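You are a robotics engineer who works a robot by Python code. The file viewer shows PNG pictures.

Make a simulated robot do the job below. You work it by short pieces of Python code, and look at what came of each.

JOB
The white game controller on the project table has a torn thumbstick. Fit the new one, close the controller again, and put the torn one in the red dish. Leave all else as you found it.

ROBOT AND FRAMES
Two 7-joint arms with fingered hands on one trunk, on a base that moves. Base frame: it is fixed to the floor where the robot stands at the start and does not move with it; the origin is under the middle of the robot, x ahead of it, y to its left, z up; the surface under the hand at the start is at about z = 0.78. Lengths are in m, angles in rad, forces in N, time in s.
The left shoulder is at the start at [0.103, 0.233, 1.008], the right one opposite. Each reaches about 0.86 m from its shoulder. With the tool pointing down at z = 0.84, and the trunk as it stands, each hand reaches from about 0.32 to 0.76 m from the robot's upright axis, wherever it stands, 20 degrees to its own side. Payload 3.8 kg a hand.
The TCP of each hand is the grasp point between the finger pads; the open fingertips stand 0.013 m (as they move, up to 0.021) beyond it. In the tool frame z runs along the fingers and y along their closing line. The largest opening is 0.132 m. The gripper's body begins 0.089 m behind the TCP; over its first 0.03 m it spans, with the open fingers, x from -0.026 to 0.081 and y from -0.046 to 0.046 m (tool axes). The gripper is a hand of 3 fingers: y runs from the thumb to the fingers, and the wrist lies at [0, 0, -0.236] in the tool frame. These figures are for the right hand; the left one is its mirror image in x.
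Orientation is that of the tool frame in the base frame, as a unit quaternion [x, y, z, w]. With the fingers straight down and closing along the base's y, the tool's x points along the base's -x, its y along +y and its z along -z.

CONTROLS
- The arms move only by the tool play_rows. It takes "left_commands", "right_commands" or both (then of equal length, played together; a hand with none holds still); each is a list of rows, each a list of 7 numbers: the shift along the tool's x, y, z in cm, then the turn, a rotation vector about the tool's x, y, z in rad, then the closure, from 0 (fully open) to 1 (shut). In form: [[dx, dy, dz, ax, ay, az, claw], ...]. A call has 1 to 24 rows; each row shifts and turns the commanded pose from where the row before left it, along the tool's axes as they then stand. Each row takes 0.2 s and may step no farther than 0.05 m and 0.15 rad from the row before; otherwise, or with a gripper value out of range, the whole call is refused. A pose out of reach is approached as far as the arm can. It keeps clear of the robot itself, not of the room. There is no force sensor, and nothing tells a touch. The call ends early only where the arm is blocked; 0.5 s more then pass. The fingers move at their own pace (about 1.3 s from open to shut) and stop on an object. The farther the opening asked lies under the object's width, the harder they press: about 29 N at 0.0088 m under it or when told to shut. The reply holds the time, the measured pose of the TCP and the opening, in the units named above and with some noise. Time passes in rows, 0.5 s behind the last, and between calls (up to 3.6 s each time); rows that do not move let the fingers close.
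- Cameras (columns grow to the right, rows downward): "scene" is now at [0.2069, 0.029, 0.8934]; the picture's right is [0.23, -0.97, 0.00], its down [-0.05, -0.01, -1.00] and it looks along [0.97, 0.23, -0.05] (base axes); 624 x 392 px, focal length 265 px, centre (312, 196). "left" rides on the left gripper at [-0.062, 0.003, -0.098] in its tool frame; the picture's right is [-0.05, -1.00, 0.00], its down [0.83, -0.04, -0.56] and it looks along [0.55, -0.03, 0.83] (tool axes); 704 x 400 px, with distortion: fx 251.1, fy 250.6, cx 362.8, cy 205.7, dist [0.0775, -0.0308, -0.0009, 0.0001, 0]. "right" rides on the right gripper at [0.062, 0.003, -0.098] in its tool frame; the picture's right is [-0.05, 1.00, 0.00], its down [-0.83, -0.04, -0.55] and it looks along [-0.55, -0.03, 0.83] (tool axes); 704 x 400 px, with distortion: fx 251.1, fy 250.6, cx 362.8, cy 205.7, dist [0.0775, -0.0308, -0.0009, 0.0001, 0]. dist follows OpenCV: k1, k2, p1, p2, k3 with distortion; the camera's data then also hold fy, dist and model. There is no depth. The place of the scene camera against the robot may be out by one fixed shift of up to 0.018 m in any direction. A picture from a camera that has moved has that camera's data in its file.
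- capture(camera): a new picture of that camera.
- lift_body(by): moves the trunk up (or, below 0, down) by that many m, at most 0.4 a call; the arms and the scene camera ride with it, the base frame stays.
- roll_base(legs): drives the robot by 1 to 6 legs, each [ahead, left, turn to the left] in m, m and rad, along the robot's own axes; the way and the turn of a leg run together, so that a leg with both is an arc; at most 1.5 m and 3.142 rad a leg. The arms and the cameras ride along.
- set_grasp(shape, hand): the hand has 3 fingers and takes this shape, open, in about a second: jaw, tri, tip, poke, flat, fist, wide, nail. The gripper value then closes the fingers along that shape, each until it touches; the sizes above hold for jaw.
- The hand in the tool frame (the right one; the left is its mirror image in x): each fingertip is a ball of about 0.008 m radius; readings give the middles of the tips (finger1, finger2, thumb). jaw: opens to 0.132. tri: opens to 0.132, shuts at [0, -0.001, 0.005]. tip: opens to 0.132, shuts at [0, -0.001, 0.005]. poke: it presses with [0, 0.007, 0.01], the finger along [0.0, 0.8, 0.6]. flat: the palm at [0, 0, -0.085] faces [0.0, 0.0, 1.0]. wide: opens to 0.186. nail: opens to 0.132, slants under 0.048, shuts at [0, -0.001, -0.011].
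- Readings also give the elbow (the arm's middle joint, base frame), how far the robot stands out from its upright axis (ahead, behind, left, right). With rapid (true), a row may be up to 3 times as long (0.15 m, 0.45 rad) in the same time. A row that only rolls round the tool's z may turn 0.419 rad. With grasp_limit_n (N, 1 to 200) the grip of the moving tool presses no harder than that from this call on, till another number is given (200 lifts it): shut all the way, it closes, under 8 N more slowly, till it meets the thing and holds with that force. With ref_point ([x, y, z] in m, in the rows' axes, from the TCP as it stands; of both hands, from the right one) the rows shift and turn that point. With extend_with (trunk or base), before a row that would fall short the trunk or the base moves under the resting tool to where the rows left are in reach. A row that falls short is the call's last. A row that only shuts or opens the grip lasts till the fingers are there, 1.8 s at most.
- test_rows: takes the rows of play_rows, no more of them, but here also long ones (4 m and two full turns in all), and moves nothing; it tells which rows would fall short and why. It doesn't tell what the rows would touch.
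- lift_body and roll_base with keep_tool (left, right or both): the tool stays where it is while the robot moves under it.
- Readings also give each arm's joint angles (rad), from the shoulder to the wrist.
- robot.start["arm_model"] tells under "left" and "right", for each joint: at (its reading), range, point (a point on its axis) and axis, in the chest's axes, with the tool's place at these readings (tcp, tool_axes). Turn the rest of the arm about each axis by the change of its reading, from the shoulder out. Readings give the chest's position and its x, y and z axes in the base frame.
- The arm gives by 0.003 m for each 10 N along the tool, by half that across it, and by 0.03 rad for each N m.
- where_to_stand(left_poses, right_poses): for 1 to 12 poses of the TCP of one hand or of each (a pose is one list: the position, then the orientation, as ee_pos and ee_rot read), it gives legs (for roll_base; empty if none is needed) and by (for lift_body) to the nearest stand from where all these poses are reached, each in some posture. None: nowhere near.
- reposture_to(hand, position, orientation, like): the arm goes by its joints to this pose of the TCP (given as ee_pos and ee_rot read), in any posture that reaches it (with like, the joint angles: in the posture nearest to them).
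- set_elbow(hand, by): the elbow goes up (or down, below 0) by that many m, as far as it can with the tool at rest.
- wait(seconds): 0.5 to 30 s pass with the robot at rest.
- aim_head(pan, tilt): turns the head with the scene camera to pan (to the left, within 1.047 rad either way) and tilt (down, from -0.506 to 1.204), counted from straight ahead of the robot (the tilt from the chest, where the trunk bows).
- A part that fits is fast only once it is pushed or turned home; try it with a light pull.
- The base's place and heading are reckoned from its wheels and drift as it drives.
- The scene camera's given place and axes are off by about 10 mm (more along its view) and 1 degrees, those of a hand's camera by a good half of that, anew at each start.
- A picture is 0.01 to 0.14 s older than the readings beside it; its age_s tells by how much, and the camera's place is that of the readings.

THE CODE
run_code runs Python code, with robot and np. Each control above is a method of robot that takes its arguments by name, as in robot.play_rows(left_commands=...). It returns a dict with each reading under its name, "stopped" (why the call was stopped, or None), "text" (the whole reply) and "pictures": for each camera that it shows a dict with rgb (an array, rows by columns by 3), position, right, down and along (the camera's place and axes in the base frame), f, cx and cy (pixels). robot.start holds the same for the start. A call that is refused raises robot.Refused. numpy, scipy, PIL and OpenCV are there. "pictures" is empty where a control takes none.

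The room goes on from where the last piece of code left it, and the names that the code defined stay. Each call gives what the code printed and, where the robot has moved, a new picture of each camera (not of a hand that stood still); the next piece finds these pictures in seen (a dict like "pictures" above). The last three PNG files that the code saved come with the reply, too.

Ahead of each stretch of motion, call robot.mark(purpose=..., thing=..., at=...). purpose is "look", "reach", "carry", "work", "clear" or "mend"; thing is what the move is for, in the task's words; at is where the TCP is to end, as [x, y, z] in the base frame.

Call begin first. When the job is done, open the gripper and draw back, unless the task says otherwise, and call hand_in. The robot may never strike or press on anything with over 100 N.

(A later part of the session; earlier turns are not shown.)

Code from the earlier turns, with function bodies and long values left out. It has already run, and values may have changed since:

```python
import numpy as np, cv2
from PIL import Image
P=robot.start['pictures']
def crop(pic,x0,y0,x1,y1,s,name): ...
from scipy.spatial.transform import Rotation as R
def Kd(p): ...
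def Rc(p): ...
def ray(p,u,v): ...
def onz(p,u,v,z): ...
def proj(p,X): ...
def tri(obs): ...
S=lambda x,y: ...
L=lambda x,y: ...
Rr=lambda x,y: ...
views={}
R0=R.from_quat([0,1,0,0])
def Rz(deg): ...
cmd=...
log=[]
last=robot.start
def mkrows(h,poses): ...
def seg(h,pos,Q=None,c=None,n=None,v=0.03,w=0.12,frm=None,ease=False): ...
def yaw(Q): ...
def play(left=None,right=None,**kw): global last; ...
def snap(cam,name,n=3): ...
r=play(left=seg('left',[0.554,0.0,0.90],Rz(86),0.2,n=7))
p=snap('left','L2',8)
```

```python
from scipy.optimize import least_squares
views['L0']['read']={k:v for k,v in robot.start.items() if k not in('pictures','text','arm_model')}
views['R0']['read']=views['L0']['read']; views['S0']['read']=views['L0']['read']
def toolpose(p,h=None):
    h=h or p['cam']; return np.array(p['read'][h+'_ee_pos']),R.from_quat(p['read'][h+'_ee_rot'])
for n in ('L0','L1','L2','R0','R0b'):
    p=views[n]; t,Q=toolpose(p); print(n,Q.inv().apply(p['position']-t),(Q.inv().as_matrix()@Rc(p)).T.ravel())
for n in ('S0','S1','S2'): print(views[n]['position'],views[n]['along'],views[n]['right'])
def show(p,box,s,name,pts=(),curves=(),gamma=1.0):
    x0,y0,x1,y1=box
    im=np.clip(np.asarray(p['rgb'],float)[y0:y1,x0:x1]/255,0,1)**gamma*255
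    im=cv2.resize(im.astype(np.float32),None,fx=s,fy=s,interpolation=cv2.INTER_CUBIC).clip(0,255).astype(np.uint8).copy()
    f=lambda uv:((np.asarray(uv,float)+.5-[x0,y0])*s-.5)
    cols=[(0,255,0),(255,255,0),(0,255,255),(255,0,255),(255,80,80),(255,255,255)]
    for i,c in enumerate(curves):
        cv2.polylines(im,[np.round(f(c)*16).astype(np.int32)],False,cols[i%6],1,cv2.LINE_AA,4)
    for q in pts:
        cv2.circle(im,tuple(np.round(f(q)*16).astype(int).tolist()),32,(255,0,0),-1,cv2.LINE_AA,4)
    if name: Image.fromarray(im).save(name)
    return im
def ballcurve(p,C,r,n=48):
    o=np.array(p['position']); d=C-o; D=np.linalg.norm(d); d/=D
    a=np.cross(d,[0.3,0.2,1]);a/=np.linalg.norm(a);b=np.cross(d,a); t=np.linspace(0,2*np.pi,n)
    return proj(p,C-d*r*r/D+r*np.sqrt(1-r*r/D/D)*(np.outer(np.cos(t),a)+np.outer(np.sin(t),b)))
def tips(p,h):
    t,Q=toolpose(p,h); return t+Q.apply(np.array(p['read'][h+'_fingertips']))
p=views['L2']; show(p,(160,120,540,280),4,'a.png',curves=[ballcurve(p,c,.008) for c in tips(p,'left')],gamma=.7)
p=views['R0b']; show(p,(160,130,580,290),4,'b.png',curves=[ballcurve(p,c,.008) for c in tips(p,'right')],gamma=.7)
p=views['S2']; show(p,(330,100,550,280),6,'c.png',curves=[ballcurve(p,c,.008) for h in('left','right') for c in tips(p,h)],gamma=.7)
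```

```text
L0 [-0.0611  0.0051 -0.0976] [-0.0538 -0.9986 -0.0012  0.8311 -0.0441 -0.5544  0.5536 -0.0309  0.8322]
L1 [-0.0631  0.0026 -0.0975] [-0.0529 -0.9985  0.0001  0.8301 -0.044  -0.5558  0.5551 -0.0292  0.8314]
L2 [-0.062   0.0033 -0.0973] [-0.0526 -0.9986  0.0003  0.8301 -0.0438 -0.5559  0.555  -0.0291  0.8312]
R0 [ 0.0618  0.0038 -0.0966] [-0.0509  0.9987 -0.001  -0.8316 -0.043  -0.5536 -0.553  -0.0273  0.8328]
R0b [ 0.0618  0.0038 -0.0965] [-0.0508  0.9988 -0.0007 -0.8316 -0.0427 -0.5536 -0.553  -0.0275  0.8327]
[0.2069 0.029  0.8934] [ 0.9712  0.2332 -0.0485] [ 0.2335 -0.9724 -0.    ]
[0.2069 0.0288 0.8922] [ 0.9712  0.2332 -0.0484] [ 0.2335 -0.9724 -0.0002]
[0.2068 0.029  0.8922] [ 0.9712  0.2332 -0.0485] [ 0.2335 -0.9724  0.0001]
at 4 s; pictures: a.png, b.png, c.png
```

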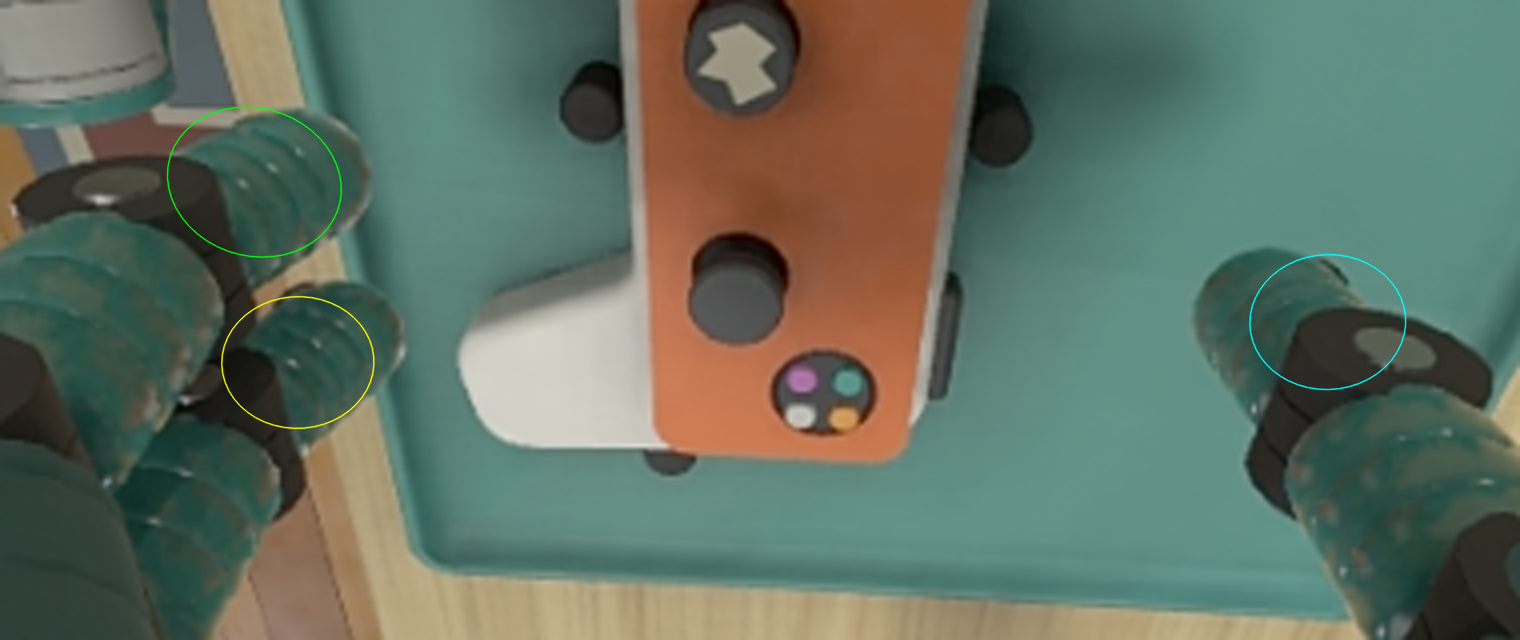

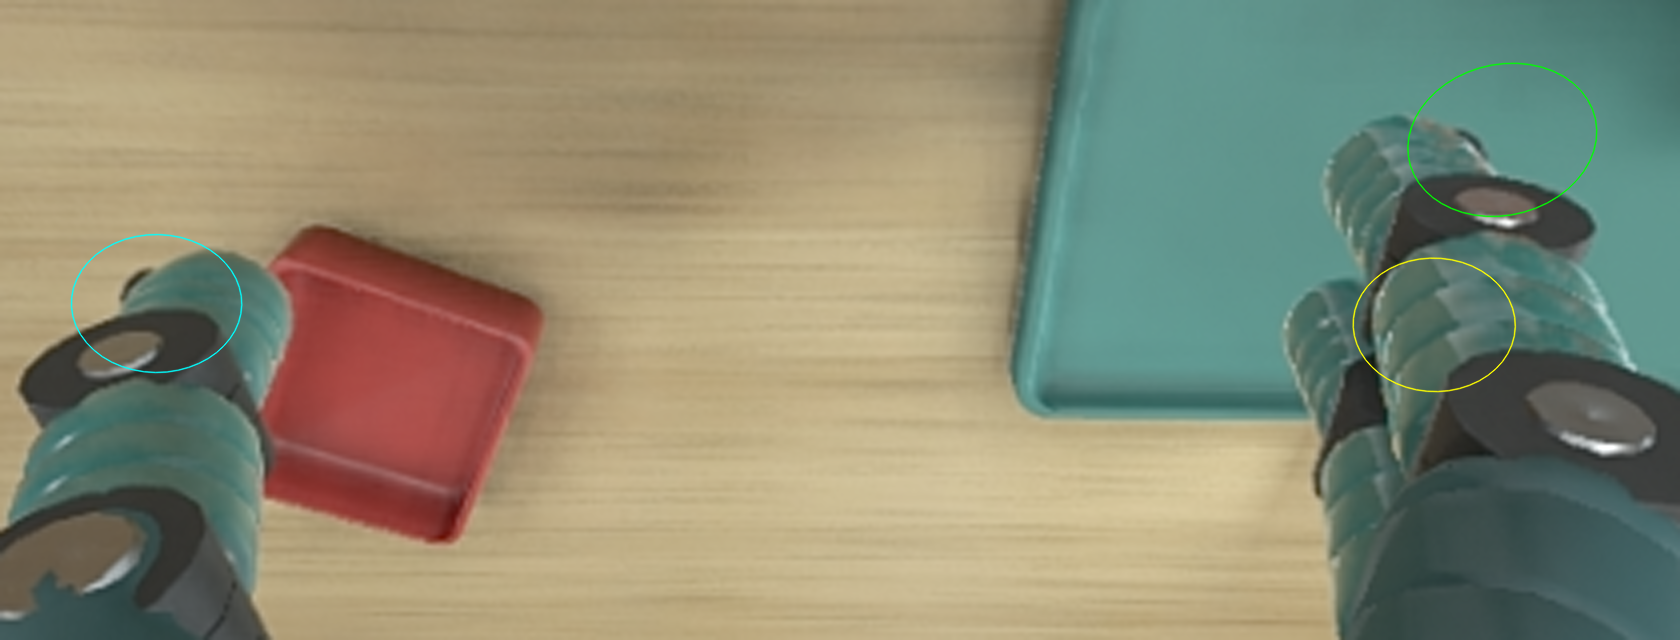

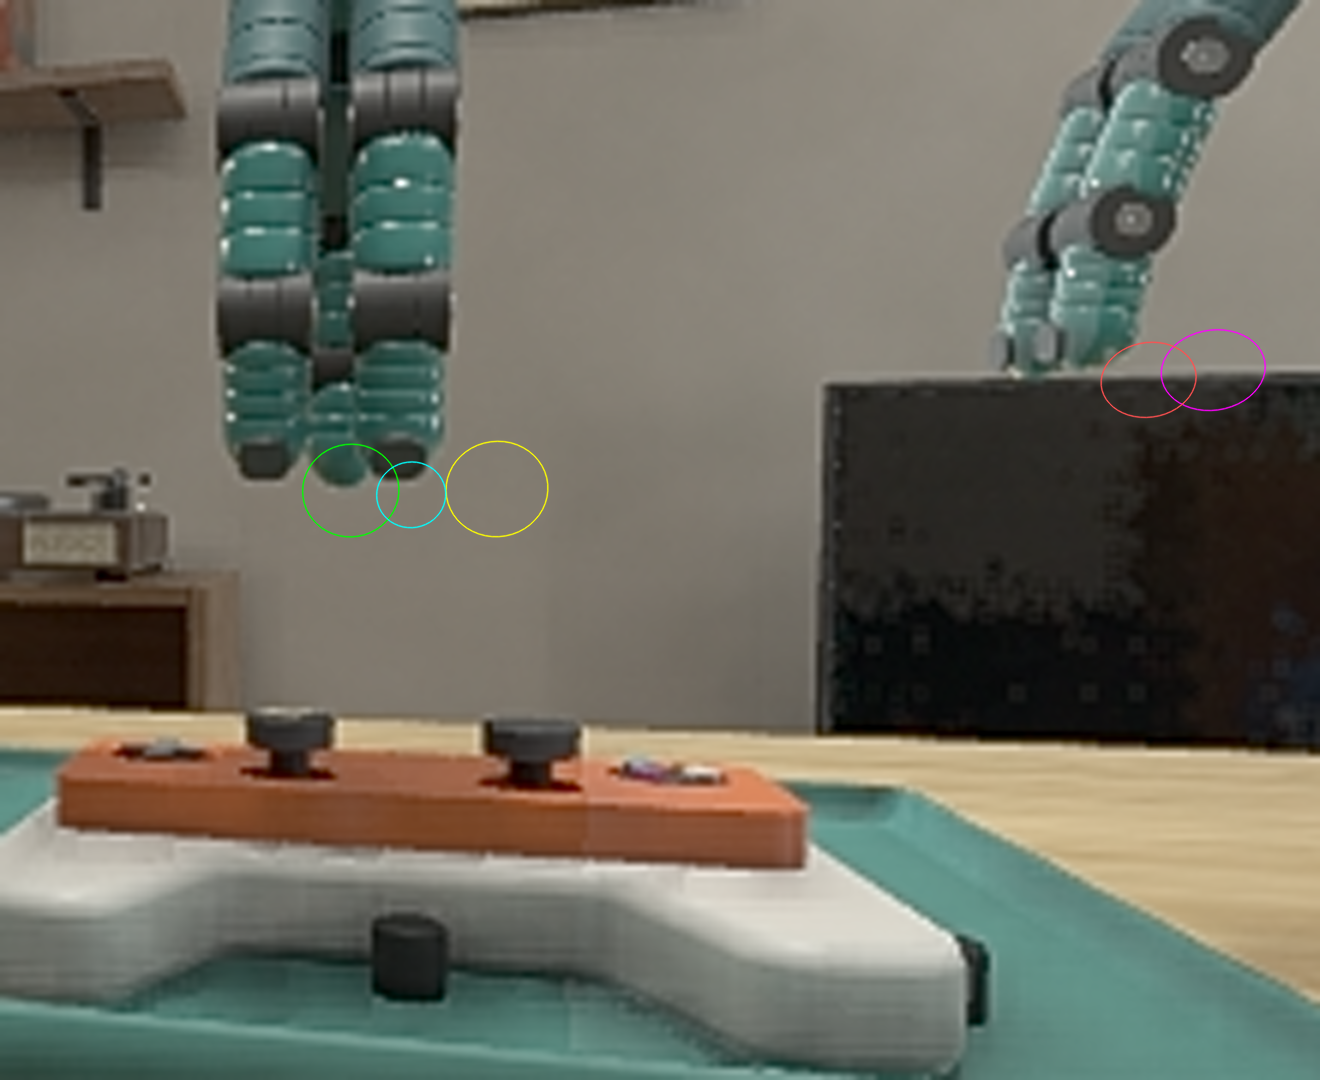

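```python
def cc(x0,y0,s): return lambda x,y:(x0+x/s-.5,y0+y/s-.5)
a=cc(440,40,5);b=cc(320,110,6);c=cc(200,50,4);d=cc(470,0,5);e=cc(250,200,6)
OBS={
'L0':dict(dpad=a(716,369),purple=a(1187,457),white=a(1233,463),cyan=a(1227,406),orange=a(1270,412),good=a(1070,523),torn=a(838,495),new=a(235,487),pegL=a(364,493),pegF=a(998,187),pegN=a(727,595)),
'L1':dict(dpad=b(664,436),purple=b(916,789),white=b(938,817),good=b(803,780),torn=b(670,630),new=b(236,229),pegL=b(346,347),pegN=b(560,682)),
'L2':dict(dpad=c(704,147),purple=c(642,660),cyan=c(688,662),white=c(639,695),orange=c(684,698),good=c(577,582),torn=c(580,342),pegN=c(432,390),pegF=c(841,415)),
'R0':dict(purple=d(609,362),white=d(537,362),cyan=d(574,441),orange=d(500,441),good=d(905,250),pegF=d(668,600)),
'S0':dict(dpad=e(645,150),good=e(1014,131),torn=e(771,120),new=e(295,232),pegN=e(891,328),white=e(1181,177),purple=e(1126,176)),
}
# texture matches between left views
sift=cv2.SIFT_create(contrastThreshold=0.01)
def feats(p):
    g=cv2.cvtColor(np.clip(p['rgb'],0,255).astype(np.uint8),cv2.COLOR_RGB2GRAY); g=cv2.resize(g,None,fx=2,fy=2,interpolation=cv2.INTER_CUBIC)
    g=cv2.createCLAHE(2.0,(8,8)).apply(g)
    k,dsc=sift.detectAndCompute(g,None); return np.array([q.pt for q in k])/2-.25-.125,dsc
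def matches(n1,n2,tol=0.02):
    (k1,d1),(k2,d2)=feats(views[n1]),feats(views[n2]); out=[]
    for m,n in cv2.BFMatcher().knnMatch(d1,d2,k=2):
        if m.distance<0.75*n.distance:
            u1,u2=k1[m.queryIdx],k2[m.trainIdx]
            X,er=tri([(views[n1],*u1),(views[n2],*u2)]); D=np.linalg.norm(X-views[n1]['position'])
            if er[0]<tol*D and (X-views[n1]['position'])@views[n1]['along']>0.1 and -0.3<X[2]<0.87: out.append((u1,u2,X))
    return out
MM={}
for pr in (('L0','L1'),('L1','L2'),('L0','L2')):
    MM[pr]=matches(*pr); print(pr,len(MM[pr]),np.sort([m[2][2] for m in MM[pr]]).round(2))
```

```text
('L0', 'L1') 81 [-0.3  -0.25 -0.25 -0.13 -0.1  -0.1  -0.08 -0.02 -0.01  0.    0.01  0.03
  0.08  0.11  0.2   0.25  0.32  0.33  0.39  0.4   0.4   0.41  0.41  0.41
  0.42  0.42  0.42  0.43  0.44  0.45  0.45  0.46  0.47  0.47  0.49  0.5
  0.67  0.75  0.76  0.76  0.76  0.76  0.76  0.76  0.76  0.76  0.76  0.76
  0.76  0.76  0.76  0.77  0.78  0.78  0.78  0.78  0.79  0.79  0.79  0.79
  0.8   0.8   0.8   0.81  0.81  0.82  0.82  0.82  0.82  0.82  0.83  0.83
  0.83  0.83  0.83  0.83  0.83  0.84  0.84  0.84  0.85]
('L1', 'L2') 65 [0.41 0.47 0.48 0.48 0.5  0.5  0.51 0.52 0.52 0.57 0.76 0.76 0.77 0.77
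 0.77 0.77 0.78 0.78 0.78 0.78 0.78 0.78 0.78 0.78 0.78 0.78 0.78 0.78
 0.78 0.78 0.78 0.78 0.78 0.78 0.78 0.78 0.78 0.78 0.78 0.78 0.79 0.8
 0.8  0.8  0.8  0.8  0.81 0.81 0.81 0.81 0.82 0.82 0.82 0.82 0.83 0.83
 0.83 0.83 0.83 0.83 0.83 0.83 0.83 0.83 0.83]
('L0', 'L2') 10 [-0.24  0.43  0.46  0.47  0.47  0.49  0.82  0.83  0.83  0.85]
at 4 s; pictures: none, as the robot has not moved
```

```python
def corr(p,m,dv=None):
    q=dict(p); M=Rc(p); pos=np.array(p['position'])+M@m[:3]; M=M@R.from_rotvec(m[3:6]).as_matrix()
    if dv is not None: pos=pos+dv[:3]; M=R.from_rotvec(dv[3:]).as_matrix()@M
    q['position']=pos; q['right'],q['down'],q['along']=M.T; return q
def fproj(p,X):
    Xc=(np.atleast_2d(X)-p['position'])@Rc(p); x=Xc[:,0]/Xc[:,2]; y=Xc[:,1]/Xc[:,2]
    if 'dist' in p:
        k1,k2,p1,p2,k3=p['dist']; r2=x*x+y*y; g=1+k1*r2+k2*r2*r2
        x,y=x*g+2*p1*x*y+p2*(r2+2*x*x), y*g+p1*(r2+2*y*y)+2*p2*x*y
    return np.stack([p['f']*x+p['cx'],p.get('fy',p['f'])*y+p['cy']],1)
obs=[];X0=[];names={}
for v,o in OBS.items():
    for k,uv in o.items():
        if k not in names:
            names[k]=len(X0); X0.append(tri([(views[w],*OBS[w][k]) for w in OBS if k in OBS[w]])[0])
        obs.append((v,names[k],uv,0.3 if v[0]!='S' else 0.4))
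tab=[]
for (n1,n2),ms in MM.items():
    for u1,u2,X in ms:
        if X[2]<0.79 and X[2]>0.74 or X[2]<0.03:
            i=len(X0); X0.append(X); obs+= [(n1,i,u1,.6),(n2,i,u2,.6)]
X0=np.array(X0); cams=['left','right','scene']
vn=['L0','L1','L2','R0','S0']
S2t=cc(330,100,6)
tipobs=[('S2','left',0,S2t(264,432)),('S2','left',1,S2t(398,430)),('S2','left',2,S2t(343,452))]
def unpack(x): return {c:x[6*i:6*i+6] for i,c in enumerate(cams)},{v:x[18+6*i:24+6*i] for i,v in enumerate(vn)},x[18+6*len(vn):].reshape(-1,3)
byv={v:[o for o in obs if o[0]==v] for v in vn}
def res(x,usetip=True):
    m,dv,X=unpack(x); out=[]
    for v in vn:
        q=corr(views[v],m[views[v]['cam']],dv[v]); o=byv[v]
        out.append(((fproj(q,X[[k[1] for k in o]])-np.array([k[2] for k in o]))/np.array([k[3] for k in o])[:,None]).ravel())
    for c in cams:
        s=np.array([.004,.004,.007,.008,.008,.008]) if c!='scene' else np.array([.012,.012,.018,.015,.015,.015])
        out.append(m[c]/s)
    for v in vn: out.append(dv[v]/np.array([.0003]*3+[.001]*3))
    if usetip:
        for v,h,i,uv in tipobs: out.append((fproj(corr(views[v],m['scene']),tips(views[v],h)[i])[0]-uv)/1.0)
    return np.concatenate(out)
for ut in (False,True):
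    sol=least_squares(res,np.r_[np.zeros(18+6*len(vn)),X0.ravel()],loss='soft_l1',x_scale=0.001,args=(ut,),max_nfev=60)
    m,dv,X=unpack(sol.x); cov=np.linalg.inv(sol.jac.T@sol.jac); sd=np.sqrt(np.diag(cov))
    print('cost',sol.cost,len(sol.fun))
    for i,c in enumerate(cams): print(c,m[c],sd[6*i:6*i+6])
    for k,i in names.items(): print(k,X[i],sd[18+6*len(vn)+3*i:][:3])
    print(np.median(X[len(names):,2][X[len(names):,2]>.7]), dv)
MNT=m
p=corr(views['L2'],m['left']); show(p,(160,120,540,280),4,'a.png',curves=[ballcurve(p,c,.008) for c in tips(p,'left')],gamma=.7)
p=corr(views['R0b'],m['right']); show(p,(160,130,580,290),4,'b.png',curves=[ballcurve(p,c,.008) for c in tips(p,'right')],gamma=.7)
p=corr(views['S2'],m['scene']); show(p,(330,100,550,280),6,'c.png',curves=[ballcurve(p,c,.008) for h in('left','right') for c in tips(p,h)],gamma=.7)
```

```text
cost 92.30469191005653 382
left [ 0.0015  0.0002 -0.0049 -0.0041 -0.0075 -0.0094] [0.0011 0.0031 0.0048 0.0025 0.0045 0.0062]
right [ 0.0015 -0.0054 -0.0113  0.0028 -0.0002  0.0054] [0.0031 0.004  0.0053 0.0077 0.007  0.0082]
scene [ 0.0045  0.0188 -0.0152  0.0038  0.0182 -0.0191] [0.005  0.0074 0.004  0.0128 0.0126 0.0097]
dpad [0.5612 0.0379 0.8212] [0.0011 0.0013 0.0058]
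purple [ 0.5503 -0.0627  0.8227] [0.0017 0.0018 0.0058]
white [ 0.5496 -0.0726  0.8228] [0.0018 0.0018 0.0058]
cyan [ 0.5603 -0.0633  0.8229] [0.0017 0.0018 0.0058]
orange [ 0.5596 -0.0734  0.8226] [0.0017 0.0018 0.0058]
good [ 0.5379 -0.0374  0.832 ] [0.0016 0.0017 0.0058]
torn [0.5408 0.0101 0.8318] [0.0014 0.0015 0.0058]
new [0.5285 0.112  0.8034] [0.0012 0.0015 0.006 ]
pegL [0.5248 0.0779 0.7933] [0.0016 0.0024 0.0069]
pegF [ 0.5926 -0.017   0.7975] [0.0013 0.0015 0.0059]
pegN [ 0.5062 -0.0115  0.7974] [0.0016 0.0017 0.0059]
0.7776859893958858 {'L0': array([ 0.    , -0.0002, -0.0001, -0.    ,  0.    , -0.0001]), 'L1': array([-0.0002,  0.0005,  0.0004,  0.    , -0.0001, -0.002 ]), 'L2': array([ 0.0002, -0.0001, -0.0002, -0.0001,  0.0002,  0.0047]), 'R0': array([-0.    ,  0.    , -0.    ,  0.    ,  0.    , -0.0001]), 'S0': array([-0., -0., -0., -0., -0., -0.])}
cost 93.29144364447457 388
left [ 0.0015  0.003  -0.0082 -0.004  -0.006  -0.0116] [0.0011 0.0012 0.0012 0.0024 0.0036 0.0051]
right [ 0.0006 -0.0028 -0.0144  0.002   0.0007  0.0037] [0.0024 0.0026 0.0028 0.0073 0.007  0.0068]
scene [ 0.0077  0.0133 -0.017   0.0005  0.0112 -0.015 ] [0.0032 0.0033 0.0033 0.0096 0.0088 0.0087]
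dpad [0.5613 0.0374 0.8252] [0.0011 0.0008 0.0011]
purple [ 0.5505 -0.0635  0.8265] [0.0016 0.0011 0.0012]
white [ 0.5499 -0.0735  0.8266] [0.0016 0.0011 0.0012]
cyan [ 0.5606 -0.0641  0.8267] [0.0016 0.0011 0.0012]
orange [ 0.56   -0.0743  0.8264] [0.0016 0.0011 0.0012]
good [ 0.5381 -0.0383  0.8358] [0.0015 0.001  0.0012]
torn [0.5408 0.0095 0.8357] [0.0013 0.001  0.0011]
new [0.5284 0.1116 0.8076] [0.0011 0.0012 0.0014]
pegL [0.5246 0.0773 0.7971] [0.0015 0.0021 0.0036]
pegF [ 0.5928 -0.0177  0.8012] [0.0013 0.0009 0.0013]
pegN [ 0.5062 -0.0123  0.8012] [0.0016 0.0011 0.0012]
0.7815482561799909 {'L0': array([ 0.    , -0.0002, -0.0001, -0.0001,  0.    , -0.    ]), 'L1': array([-0.0002,  0.0006,  0.0004,  0.    , -0.0001, -0.002 ]), 'L2': array([ 0.0001, -0.0001, -0.0002, -0.0001,  0.0003,  0.0045]), 'R0': array([-0.,  0.,  0.,  0.,  0., -0.]), 'S0': array([ 0.    ,  0.    , -0.    , -0.0001,  0.    ,  0.0001])}
at 4 s; pictures: a.png, b.png, c.png
```

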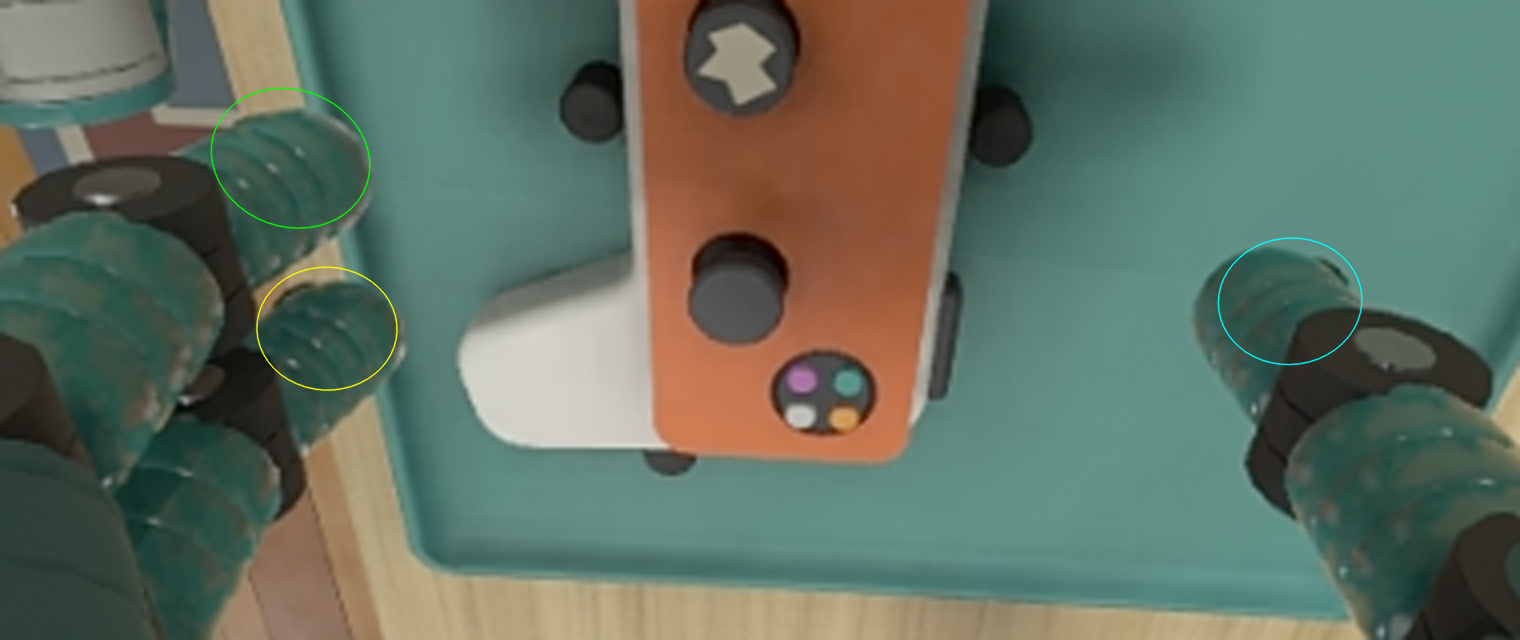

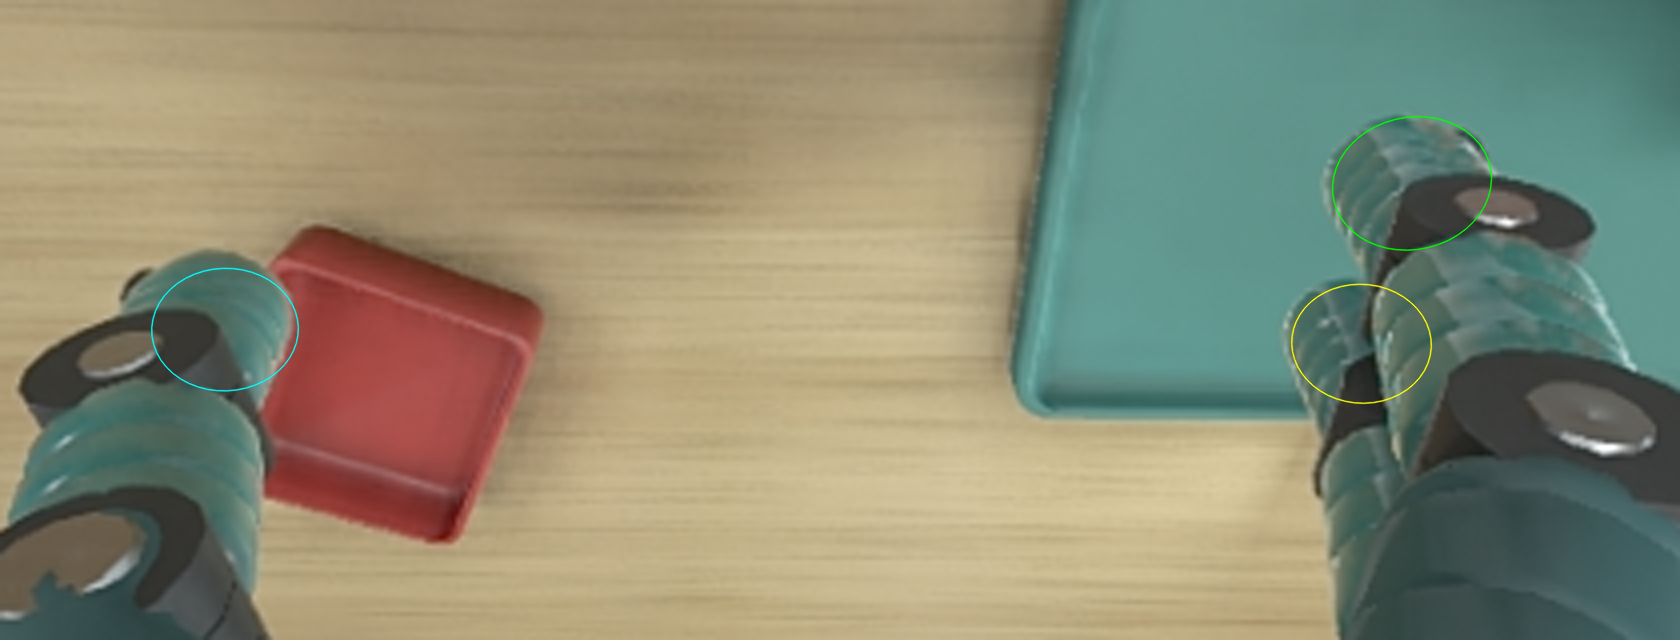

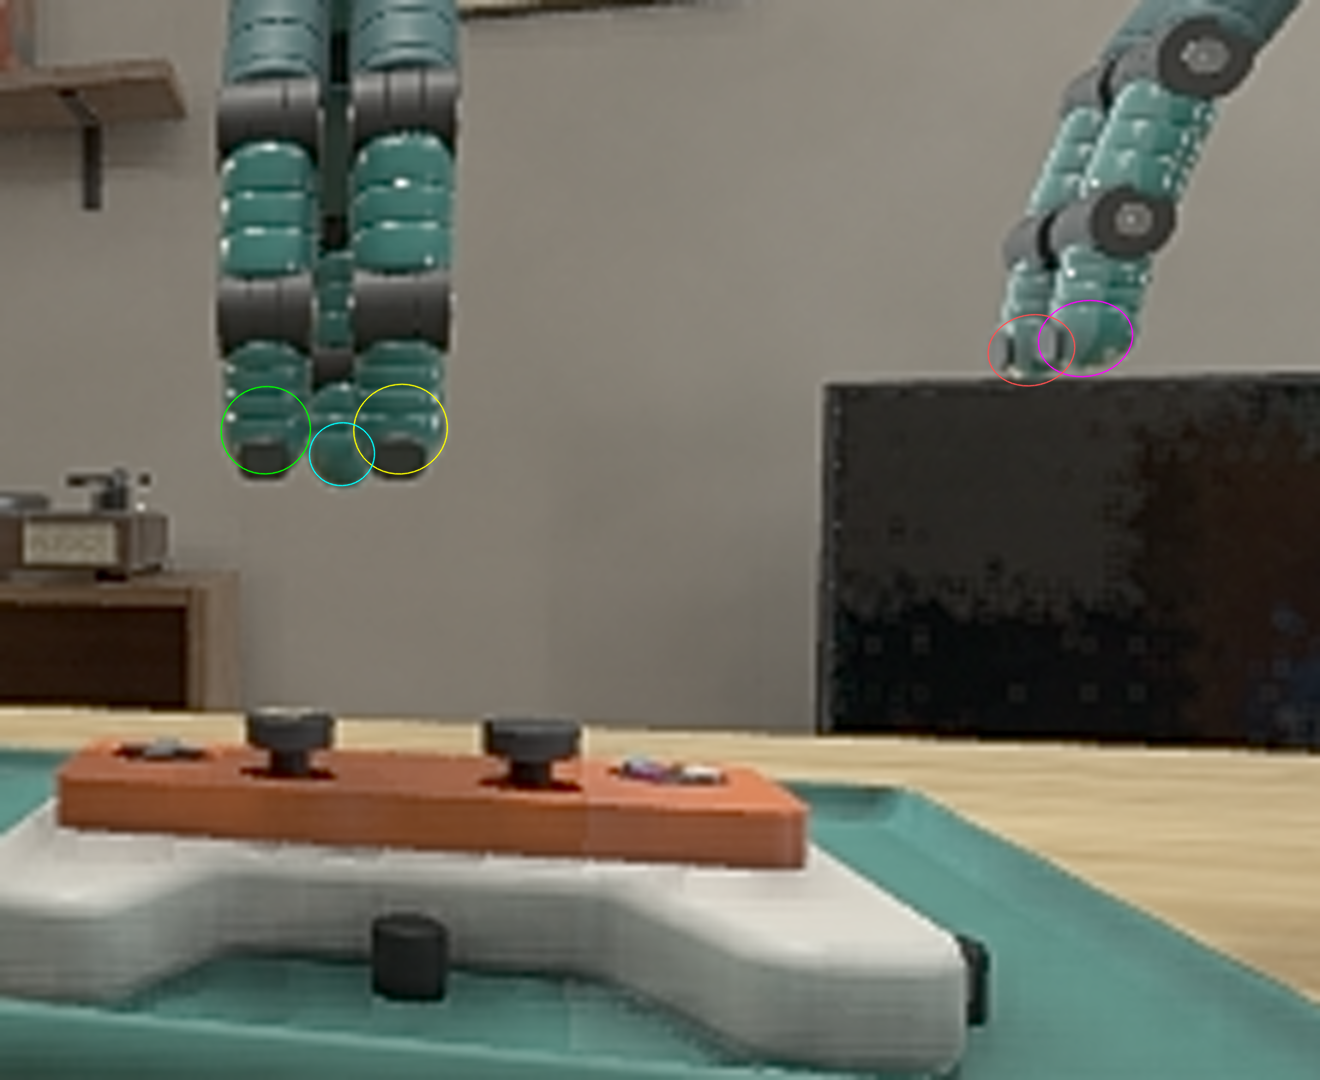

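```python
from scipy.ndimage import map_coordinates, gaussian_filter
p=snap('left','L2b',8); print(p['position'],views['L2']['position'],p['right'],views['L2']['right'],seen['left']['position'],seen['left']['right'])
def shift(n1,n2,box):
    x0,y0,x1,y1=box; g=lambda n:np.asarray(views[n]['rgb'],np.float32).mean(2)
    A,B=g(n1),g(n2); W=np.eye(2,3,dtype=np.float32); W[:,2]=x0,y0
    cc_,W=cv2.findTransformECC(A[y0:y1,x0:x1].copy(),B,W,cv2.MOTION_TRANSLATION,(3,100,1e-6),None,1); return (W[:,2]-[x0,y0]).round(2),round(cc_,3)
print(shift('L2','L2b',(350,60,400,110)),shift('L2','L2b',(345,200,385,232)))
def edges(p,X,chan,sign=0,rng=3.0,minq=3):
    # X: 3D polyline; returns index, measured pixel, normal
    uv=fproj(p,X); t=np.gradient(uv,axis=0); t/=np.linalg.norm(t,axis=1)[:,None]+1e-12; n=np.stack([t[:,1],-t[:,0]],1)
    s=np.arange(-rng-1,rng+1.01,.1); I=chan(np.asarray(p['rgb'],float)); out=[]
    for i in range(len(uv)):
        if not(3<uv[i,0]<I.shape[1]-4 and 3<uv[i,1]<I.shape[0]-4): continue
        pr=np.mean([map_coordinates(I,(uv[i]+k*t[i]+s[:,None]*n[i])[:,::-1].T,order=1) for k in(-.7,0,.7)],0)
        g=gaussian_filter(pr,5,order=1)*10; g=np.abs(g) if sign==0 else g*sign
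        j=10+np.argmax(g[10:-10])
        if g[j]>minq and 10<j<len(s)-11: out.append((i,uv[i]+s[j]*n[i],n[i]))
    return out
def circ(C,r,n=40,t0=0,t1=360):
    t=np.radians(np.linspace(t0,t1,n)); return np.array(C)+r*np.stack([np.cos(t),np.sin(t),0*t],1)
def rrect(cx,cy,z,yw,hx,hy,rc,n=14):
    pts=[]; cs=[(1,1),(-1,1),(-1,-1),(1,-1)]
    for k,(sx,sy) in enumerate(cs):
        t=np.radians(np.linspace(90*k,90*k+90,6)); A=np.stack([sx*(hx-rc)+rc*np.cos(t),sy*(hy-rc)+rc*np.sin(t)],1); pts+=list(A)
        nx,ny=cs[(k+1)%4]; B=np.array([nx*(hx-rc)+rc*np.cos(t[-1]),ny*(hy-rc)+rc*np.sin(t[-1])])
        pts+=[A[-1]+(B-A[-1])*u for u in np.linspace(0,1,n+2)[1:-1]]
    pts=np.array(pts); c,s=np.cos(yw),np.sin(yw)
    return np.c_[cx+c*pts[:,0]-s*pts[:,1],cy+s*pts[:,0]+c*pts[:,1],np.full(len(pts),z)]
RED=lambda I:I[...,0]; ORG=lambda I:I[...,0]-I[...,1]; GRY=lambda I:I.mean(2); GRN=lambda I:I[...,1]
def fitcurve(fn,x0,vs,chan,sign=0,rngs=(4,2,1.5),free=None,minq=3,verbose=True):
    x=np.array(x0,float); free=list(range(len(x))) if free is None else free
    for rg in rngs:
        E=[(p,edges(p,fn(x),chan,sign,rg,minq)) for p in vs]
        def f(y):
            z=x.copy(); z[free]=y; X=fn(z)
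            return np.concatenate([np.sum((fproj(p,X[[e[0] for e in es]])-np.array([e[1] for e in es]))*np.array([e[2] for e in es]),1) for p,es in E if es])
        s=least_squares(f,x[free],loss='cauchy',f_scale=.3,x_scale=.001); x[free]=s.x
    if verbose: print('n',len(s.fun),'med',np.median(np.abs(s.fun)).round(3),x)
    return x
V={v:corr(views[v],MNT[views[v]['cam']],dv.get(v)) for v in views}
fc=lambda x:circ(x[:3],x[3])
dp=fitcurve(fc,[.5613,.0374,.824,.012],[V['L0'],V['L1'],V['L2']],RED)
bt=fitcurve(fc,[.5552,-.0688,.824,.012],[V['L0'],V['R0'],V['L2']],RED)
pl=fitcurve(lambda x:rrect(*x),[.551,-.015,dp[2],-.06,.03,.07,.008],[V['L2']],ORG,free=[0,1,3,4,5,6],rngs=(6,4,2,1.5))
show(V['L2'],(280,30,440,250),5,'a.png',curves=[fproj(V['L2'],c) for c in(rrect(*pl),fc(dp),fc(bt))],gamma=.7)
pl2=pl.copy(); pl2[2]-=.01
show(V['S2'],(250,200,510,300),6,'b.png',curves=[fproj(V['S2'],c) for c in(rrect(*pl),rrect(*pl2))],gamma=.7)
show(V['L0'],(440,40,704,220),5,'c.png',curves=[fproj(V['L0'],c) for c in(rrect(*pl),rrect(*pl2))],gamma=.7)
```

```text
[0.5539 0.0629 0.9966] [0.5539 0.0629 0.9966] [ 0.9999 -0.0124 -0.0016] [ 0.9999 -0.0124 -0.0016] [0.5539 0.0629 0.9966] [ 0.9999 -0.0124 -0.0016]
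(array([ 0., -0.]), 1.0) (array([0., 0.]), 1.0)
n 120 med 0.201 [0.5615 0.0373 0.824  0.0119]
n 118 med 0.117 [ 0.5553 -0.069   0.8247  0.0119]
n 80 med 0.084 [ 0.5494 -0.0156  0.824  -0.0575  0.0293  0.0729  0.0088]
at 4 s; pictures: a.png, b.png, c.png
```

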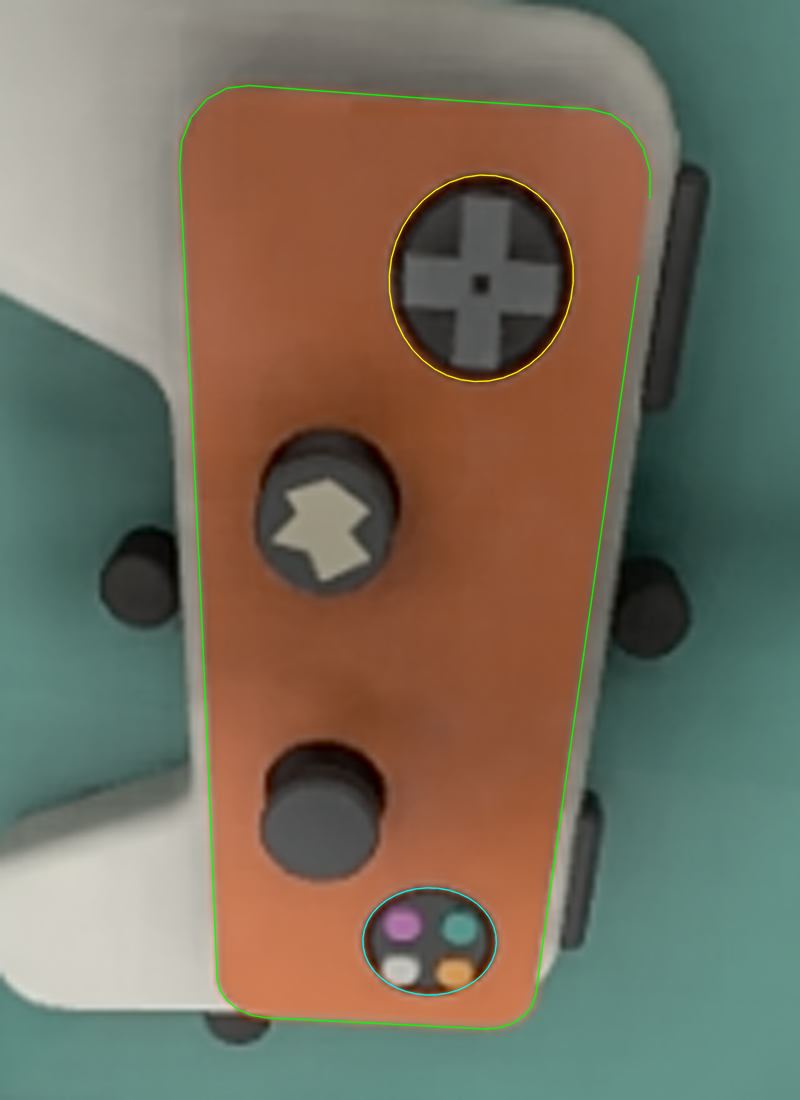

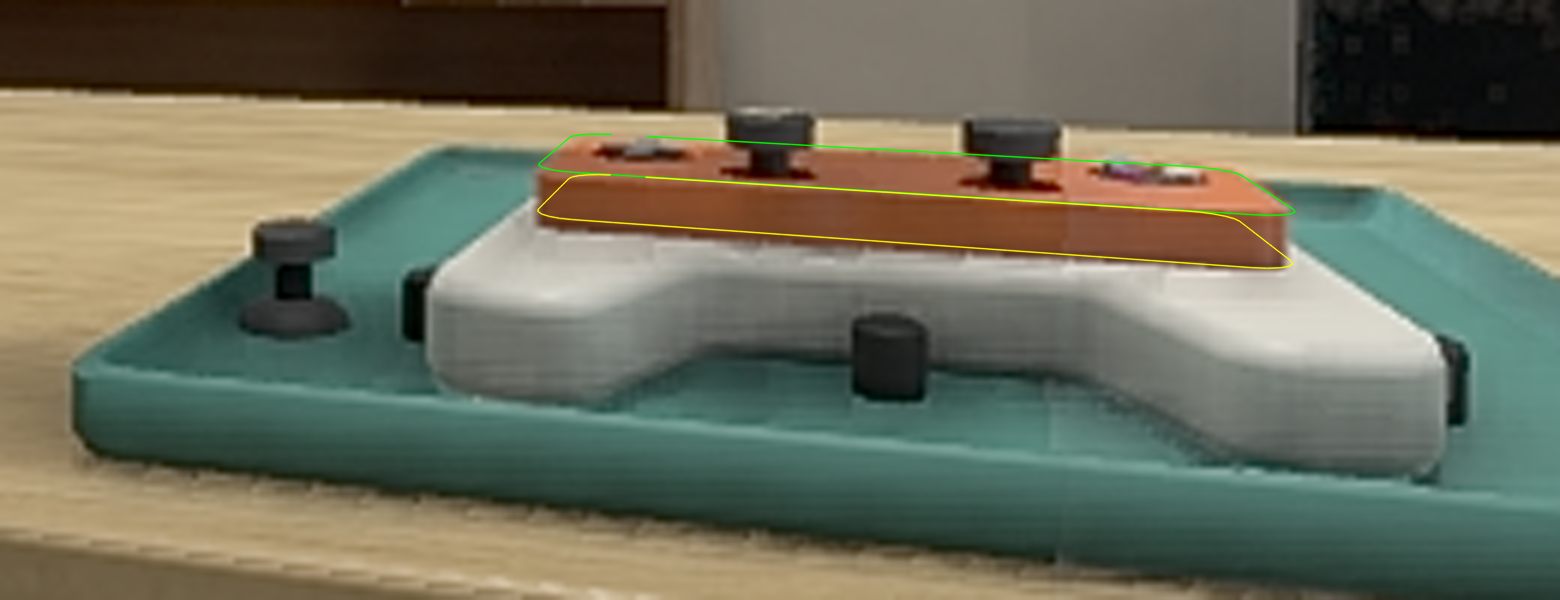

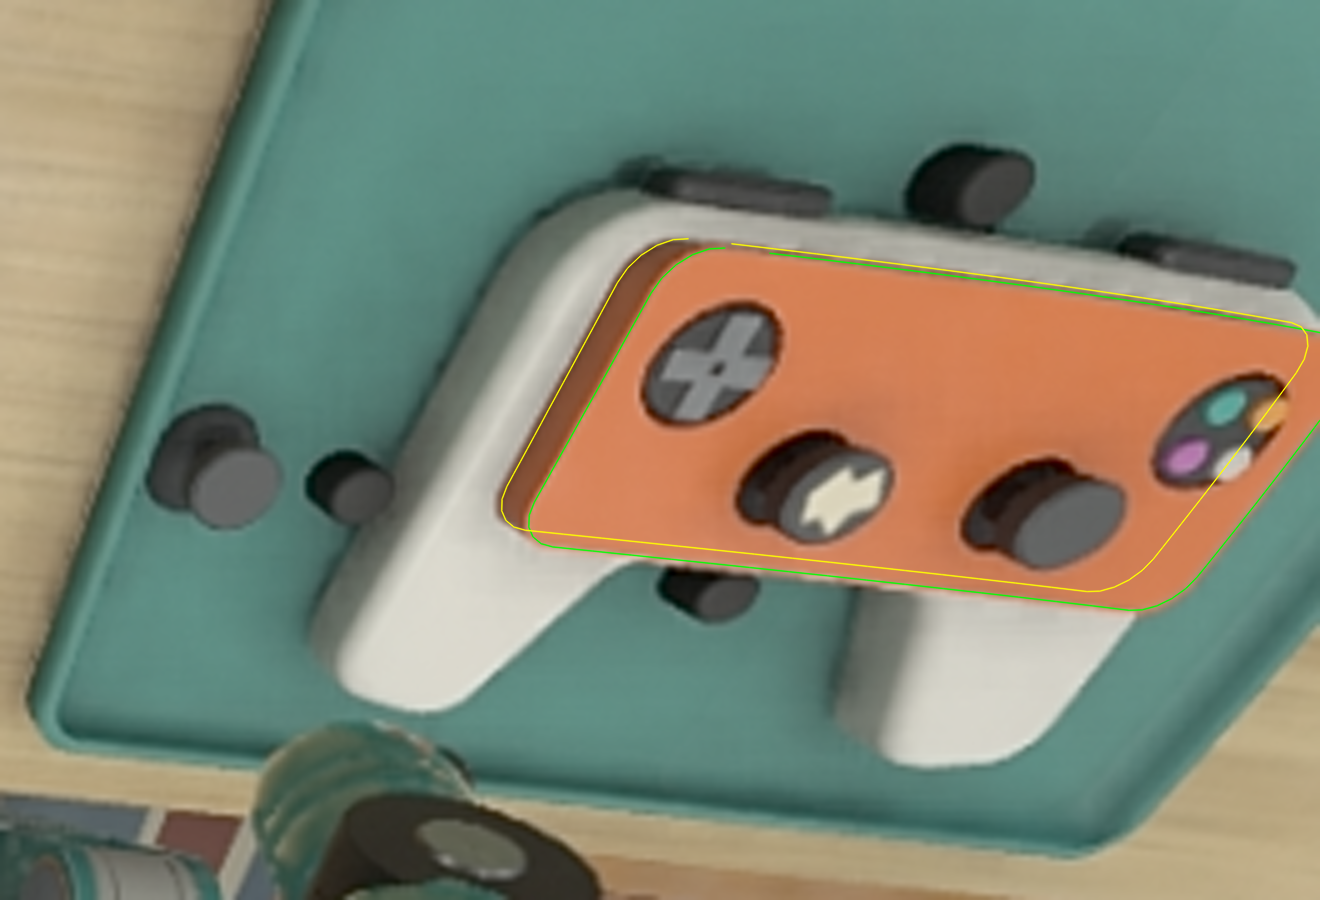

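```python
robot.mark(purpose='reach',thing="the controller's faceplate",at=[0.5494,-0.0156,0.8255])
r=play(left=seg('left',[0.5502,-0.0162,0.852],Rz(86.5),0.39,n=4,ease=True))
print(r['left_fingertips'])
p=snap('left','L3',8); snap('scene','S3',8)
t,Q=toolpose(p); print(Q.inv().apply(p['position']-t),p['position'])
V['L3']=corr(views['L3'],MNT['left']); V['S3']=corr(views['S3'],MNT['scene'])
pl3=fitcurve(lambda x:rrect(*x),pl,[V['L3']],ORG,free=[0,1,2,3],rngs=(6,4,2,1.5))
p=V['L3']; show(p,(200,0,530,290),4,'a.png',curves=[fproj(p,rrect(*pl))]+[ballcurve(p,c,.008) for c in tips(p,'left')],gamma=.7)
p=V['S3']; show(p,(320,150,500,290),7,'b.png',curves=[fproj(p,rrect(*pl))]+[ballcurve(p,c,.008) for c in tips(p,'left')],gamma=.7)
```

```text
left t 5.0 cmd [ 0.5502 -0.0162  0.852 ] meas [ 0.5489 -0.0158  0.851 ] rpy [-0.16 -0.17 86.6 ] open 0.0854 stopped None
[[-0.0122, 0.0489, 0.0049], [0.0117, 0.0495, 0.0056], [0.0, -0.0521, 0.0039]]
[-0.0618  0.003  -0.0977] [0.5493 0.0458 0.9489]
n 71 med 0.102 [ 0.5482 -0.0154  0.8247 -0.0634  0.0293  0.0729  0.0088]
at 5 s; pictures: scene, left, a.png, b.png
```

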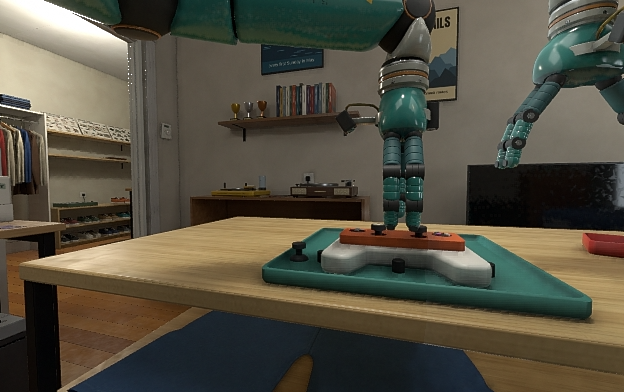

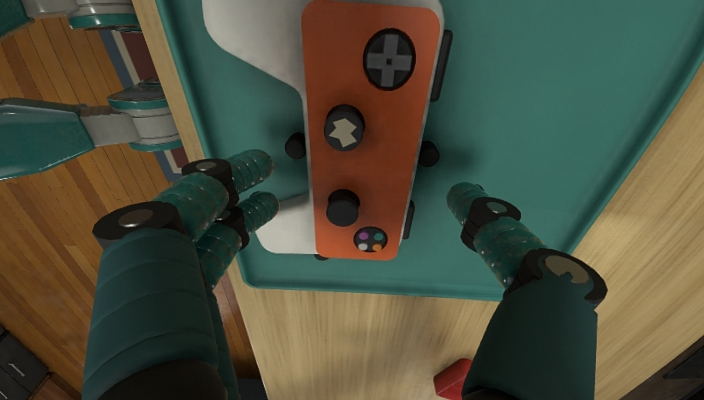

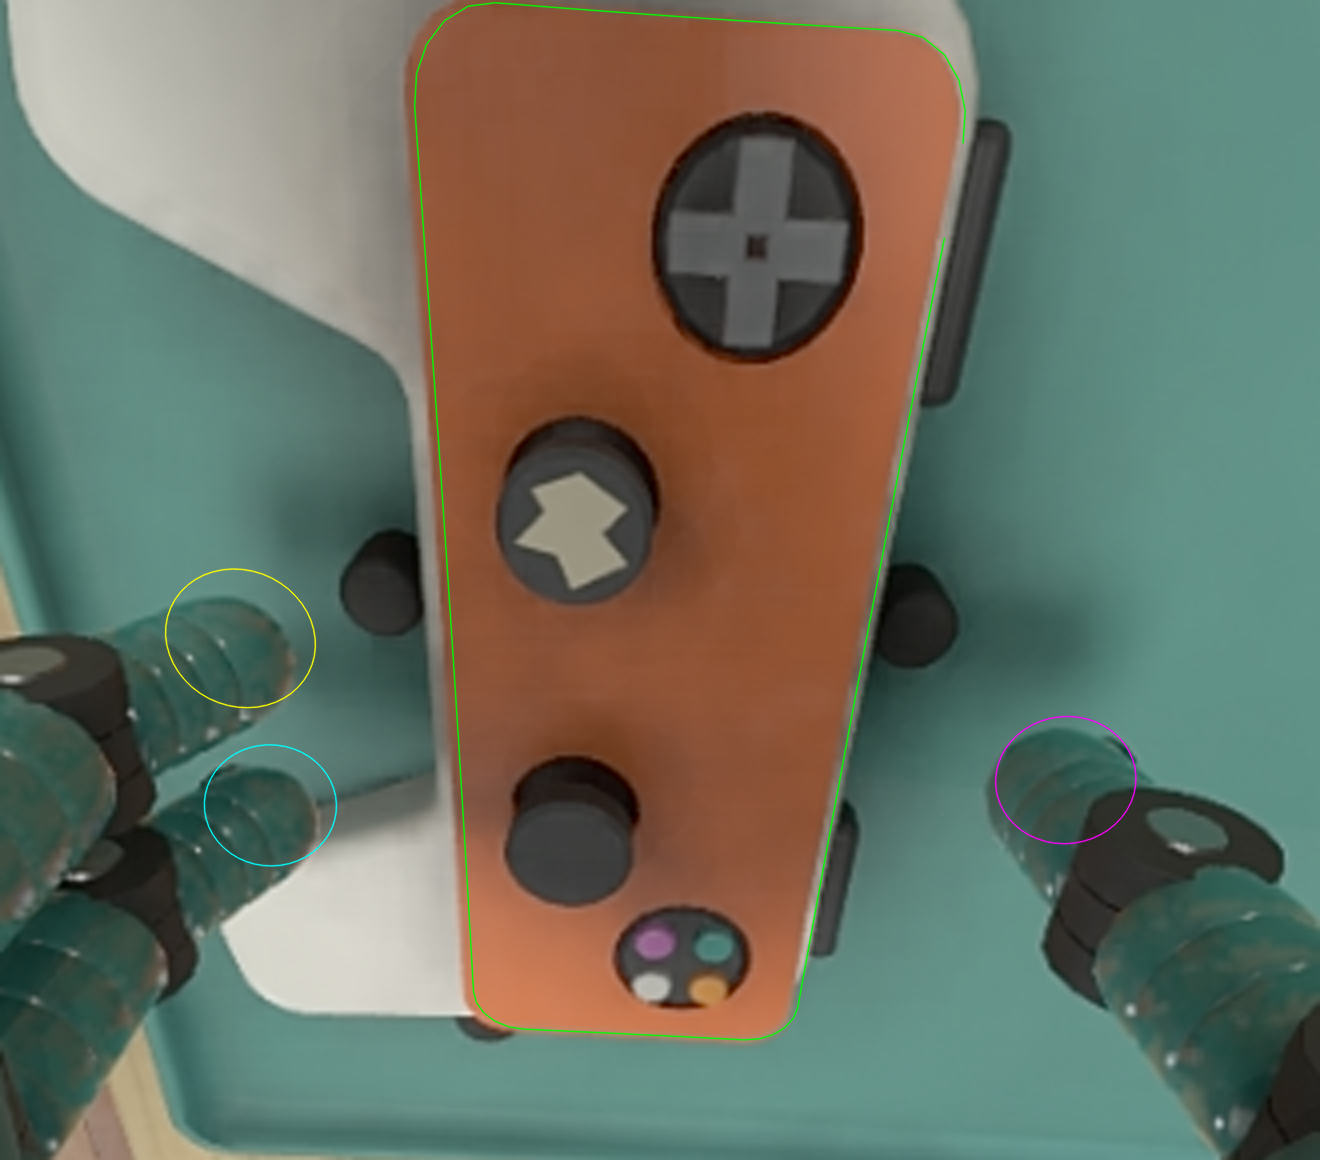

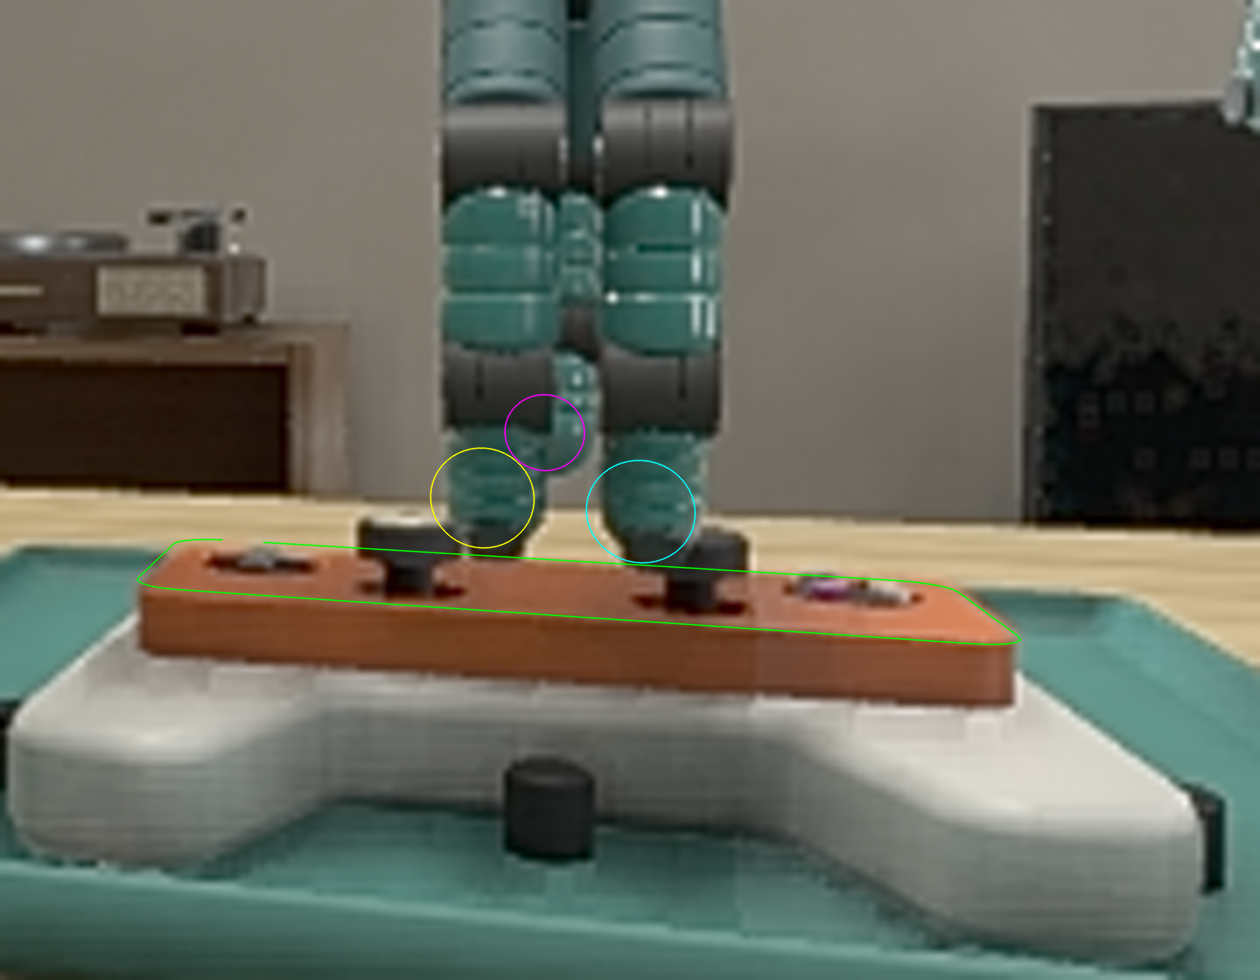

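```python
s=seg('left',[0.5502,-0.0155,0.8262],Rz(86.4),0.45,n=4,ease=True)
r=play(left=s+[s[-1]])
print(r['left_fingertips'])
p=snap('left','L4',8); snap('scene','S4',8)
t,Q=toolpose(p); print(Q.inv().apply(p['position']-t),p['position'])
V['L4']=corr(views['L4'],MNT['left']); V['S4']=corr(views['S4'],MNT['scene'])
pl4=fitcurve(lambda x:rrect(*x),pl3,[V['L4']],ORG,free=[0,1,2,3],rngs=(6,4,2,1.5))
p=V['L4']; show(p,(200,0,530,290),4,'a.png',curves=[fproj(p,rrect(*pl4))]+[ballcurve(p,c,.008) for c in tips(p,'left')],gamma=.7)
p=V['S4']; show(p,(320,170,500,290),8,'b.png',curves=[ballcurve(p,c,.008) for c in tips(p,'left')],gamma=.7)
```

```text
left t 6.1 cmd [ 0.5502 -0.0155  0.8262] meas [ 0.5492 -0.015   0.8253] rpy [-0.16 -0.17 86.6 ] open 0.0724 stopped None
[[-0.0122, 0.0449, 0.0049], [0.0121, 0.0436, 0.0048], [0.0002, -0.0451, 0.0035]]
[-0.0625  0.0022 -0.097 ] [0.5504 0.0473 0.9225]
n 68 med 0.108 [ 0.5499 -0.0151  0.8224 -0.0638  0.0293  0.0729  0.0088]
at 6 s; pictures: scene, left, a.png, b.png
```

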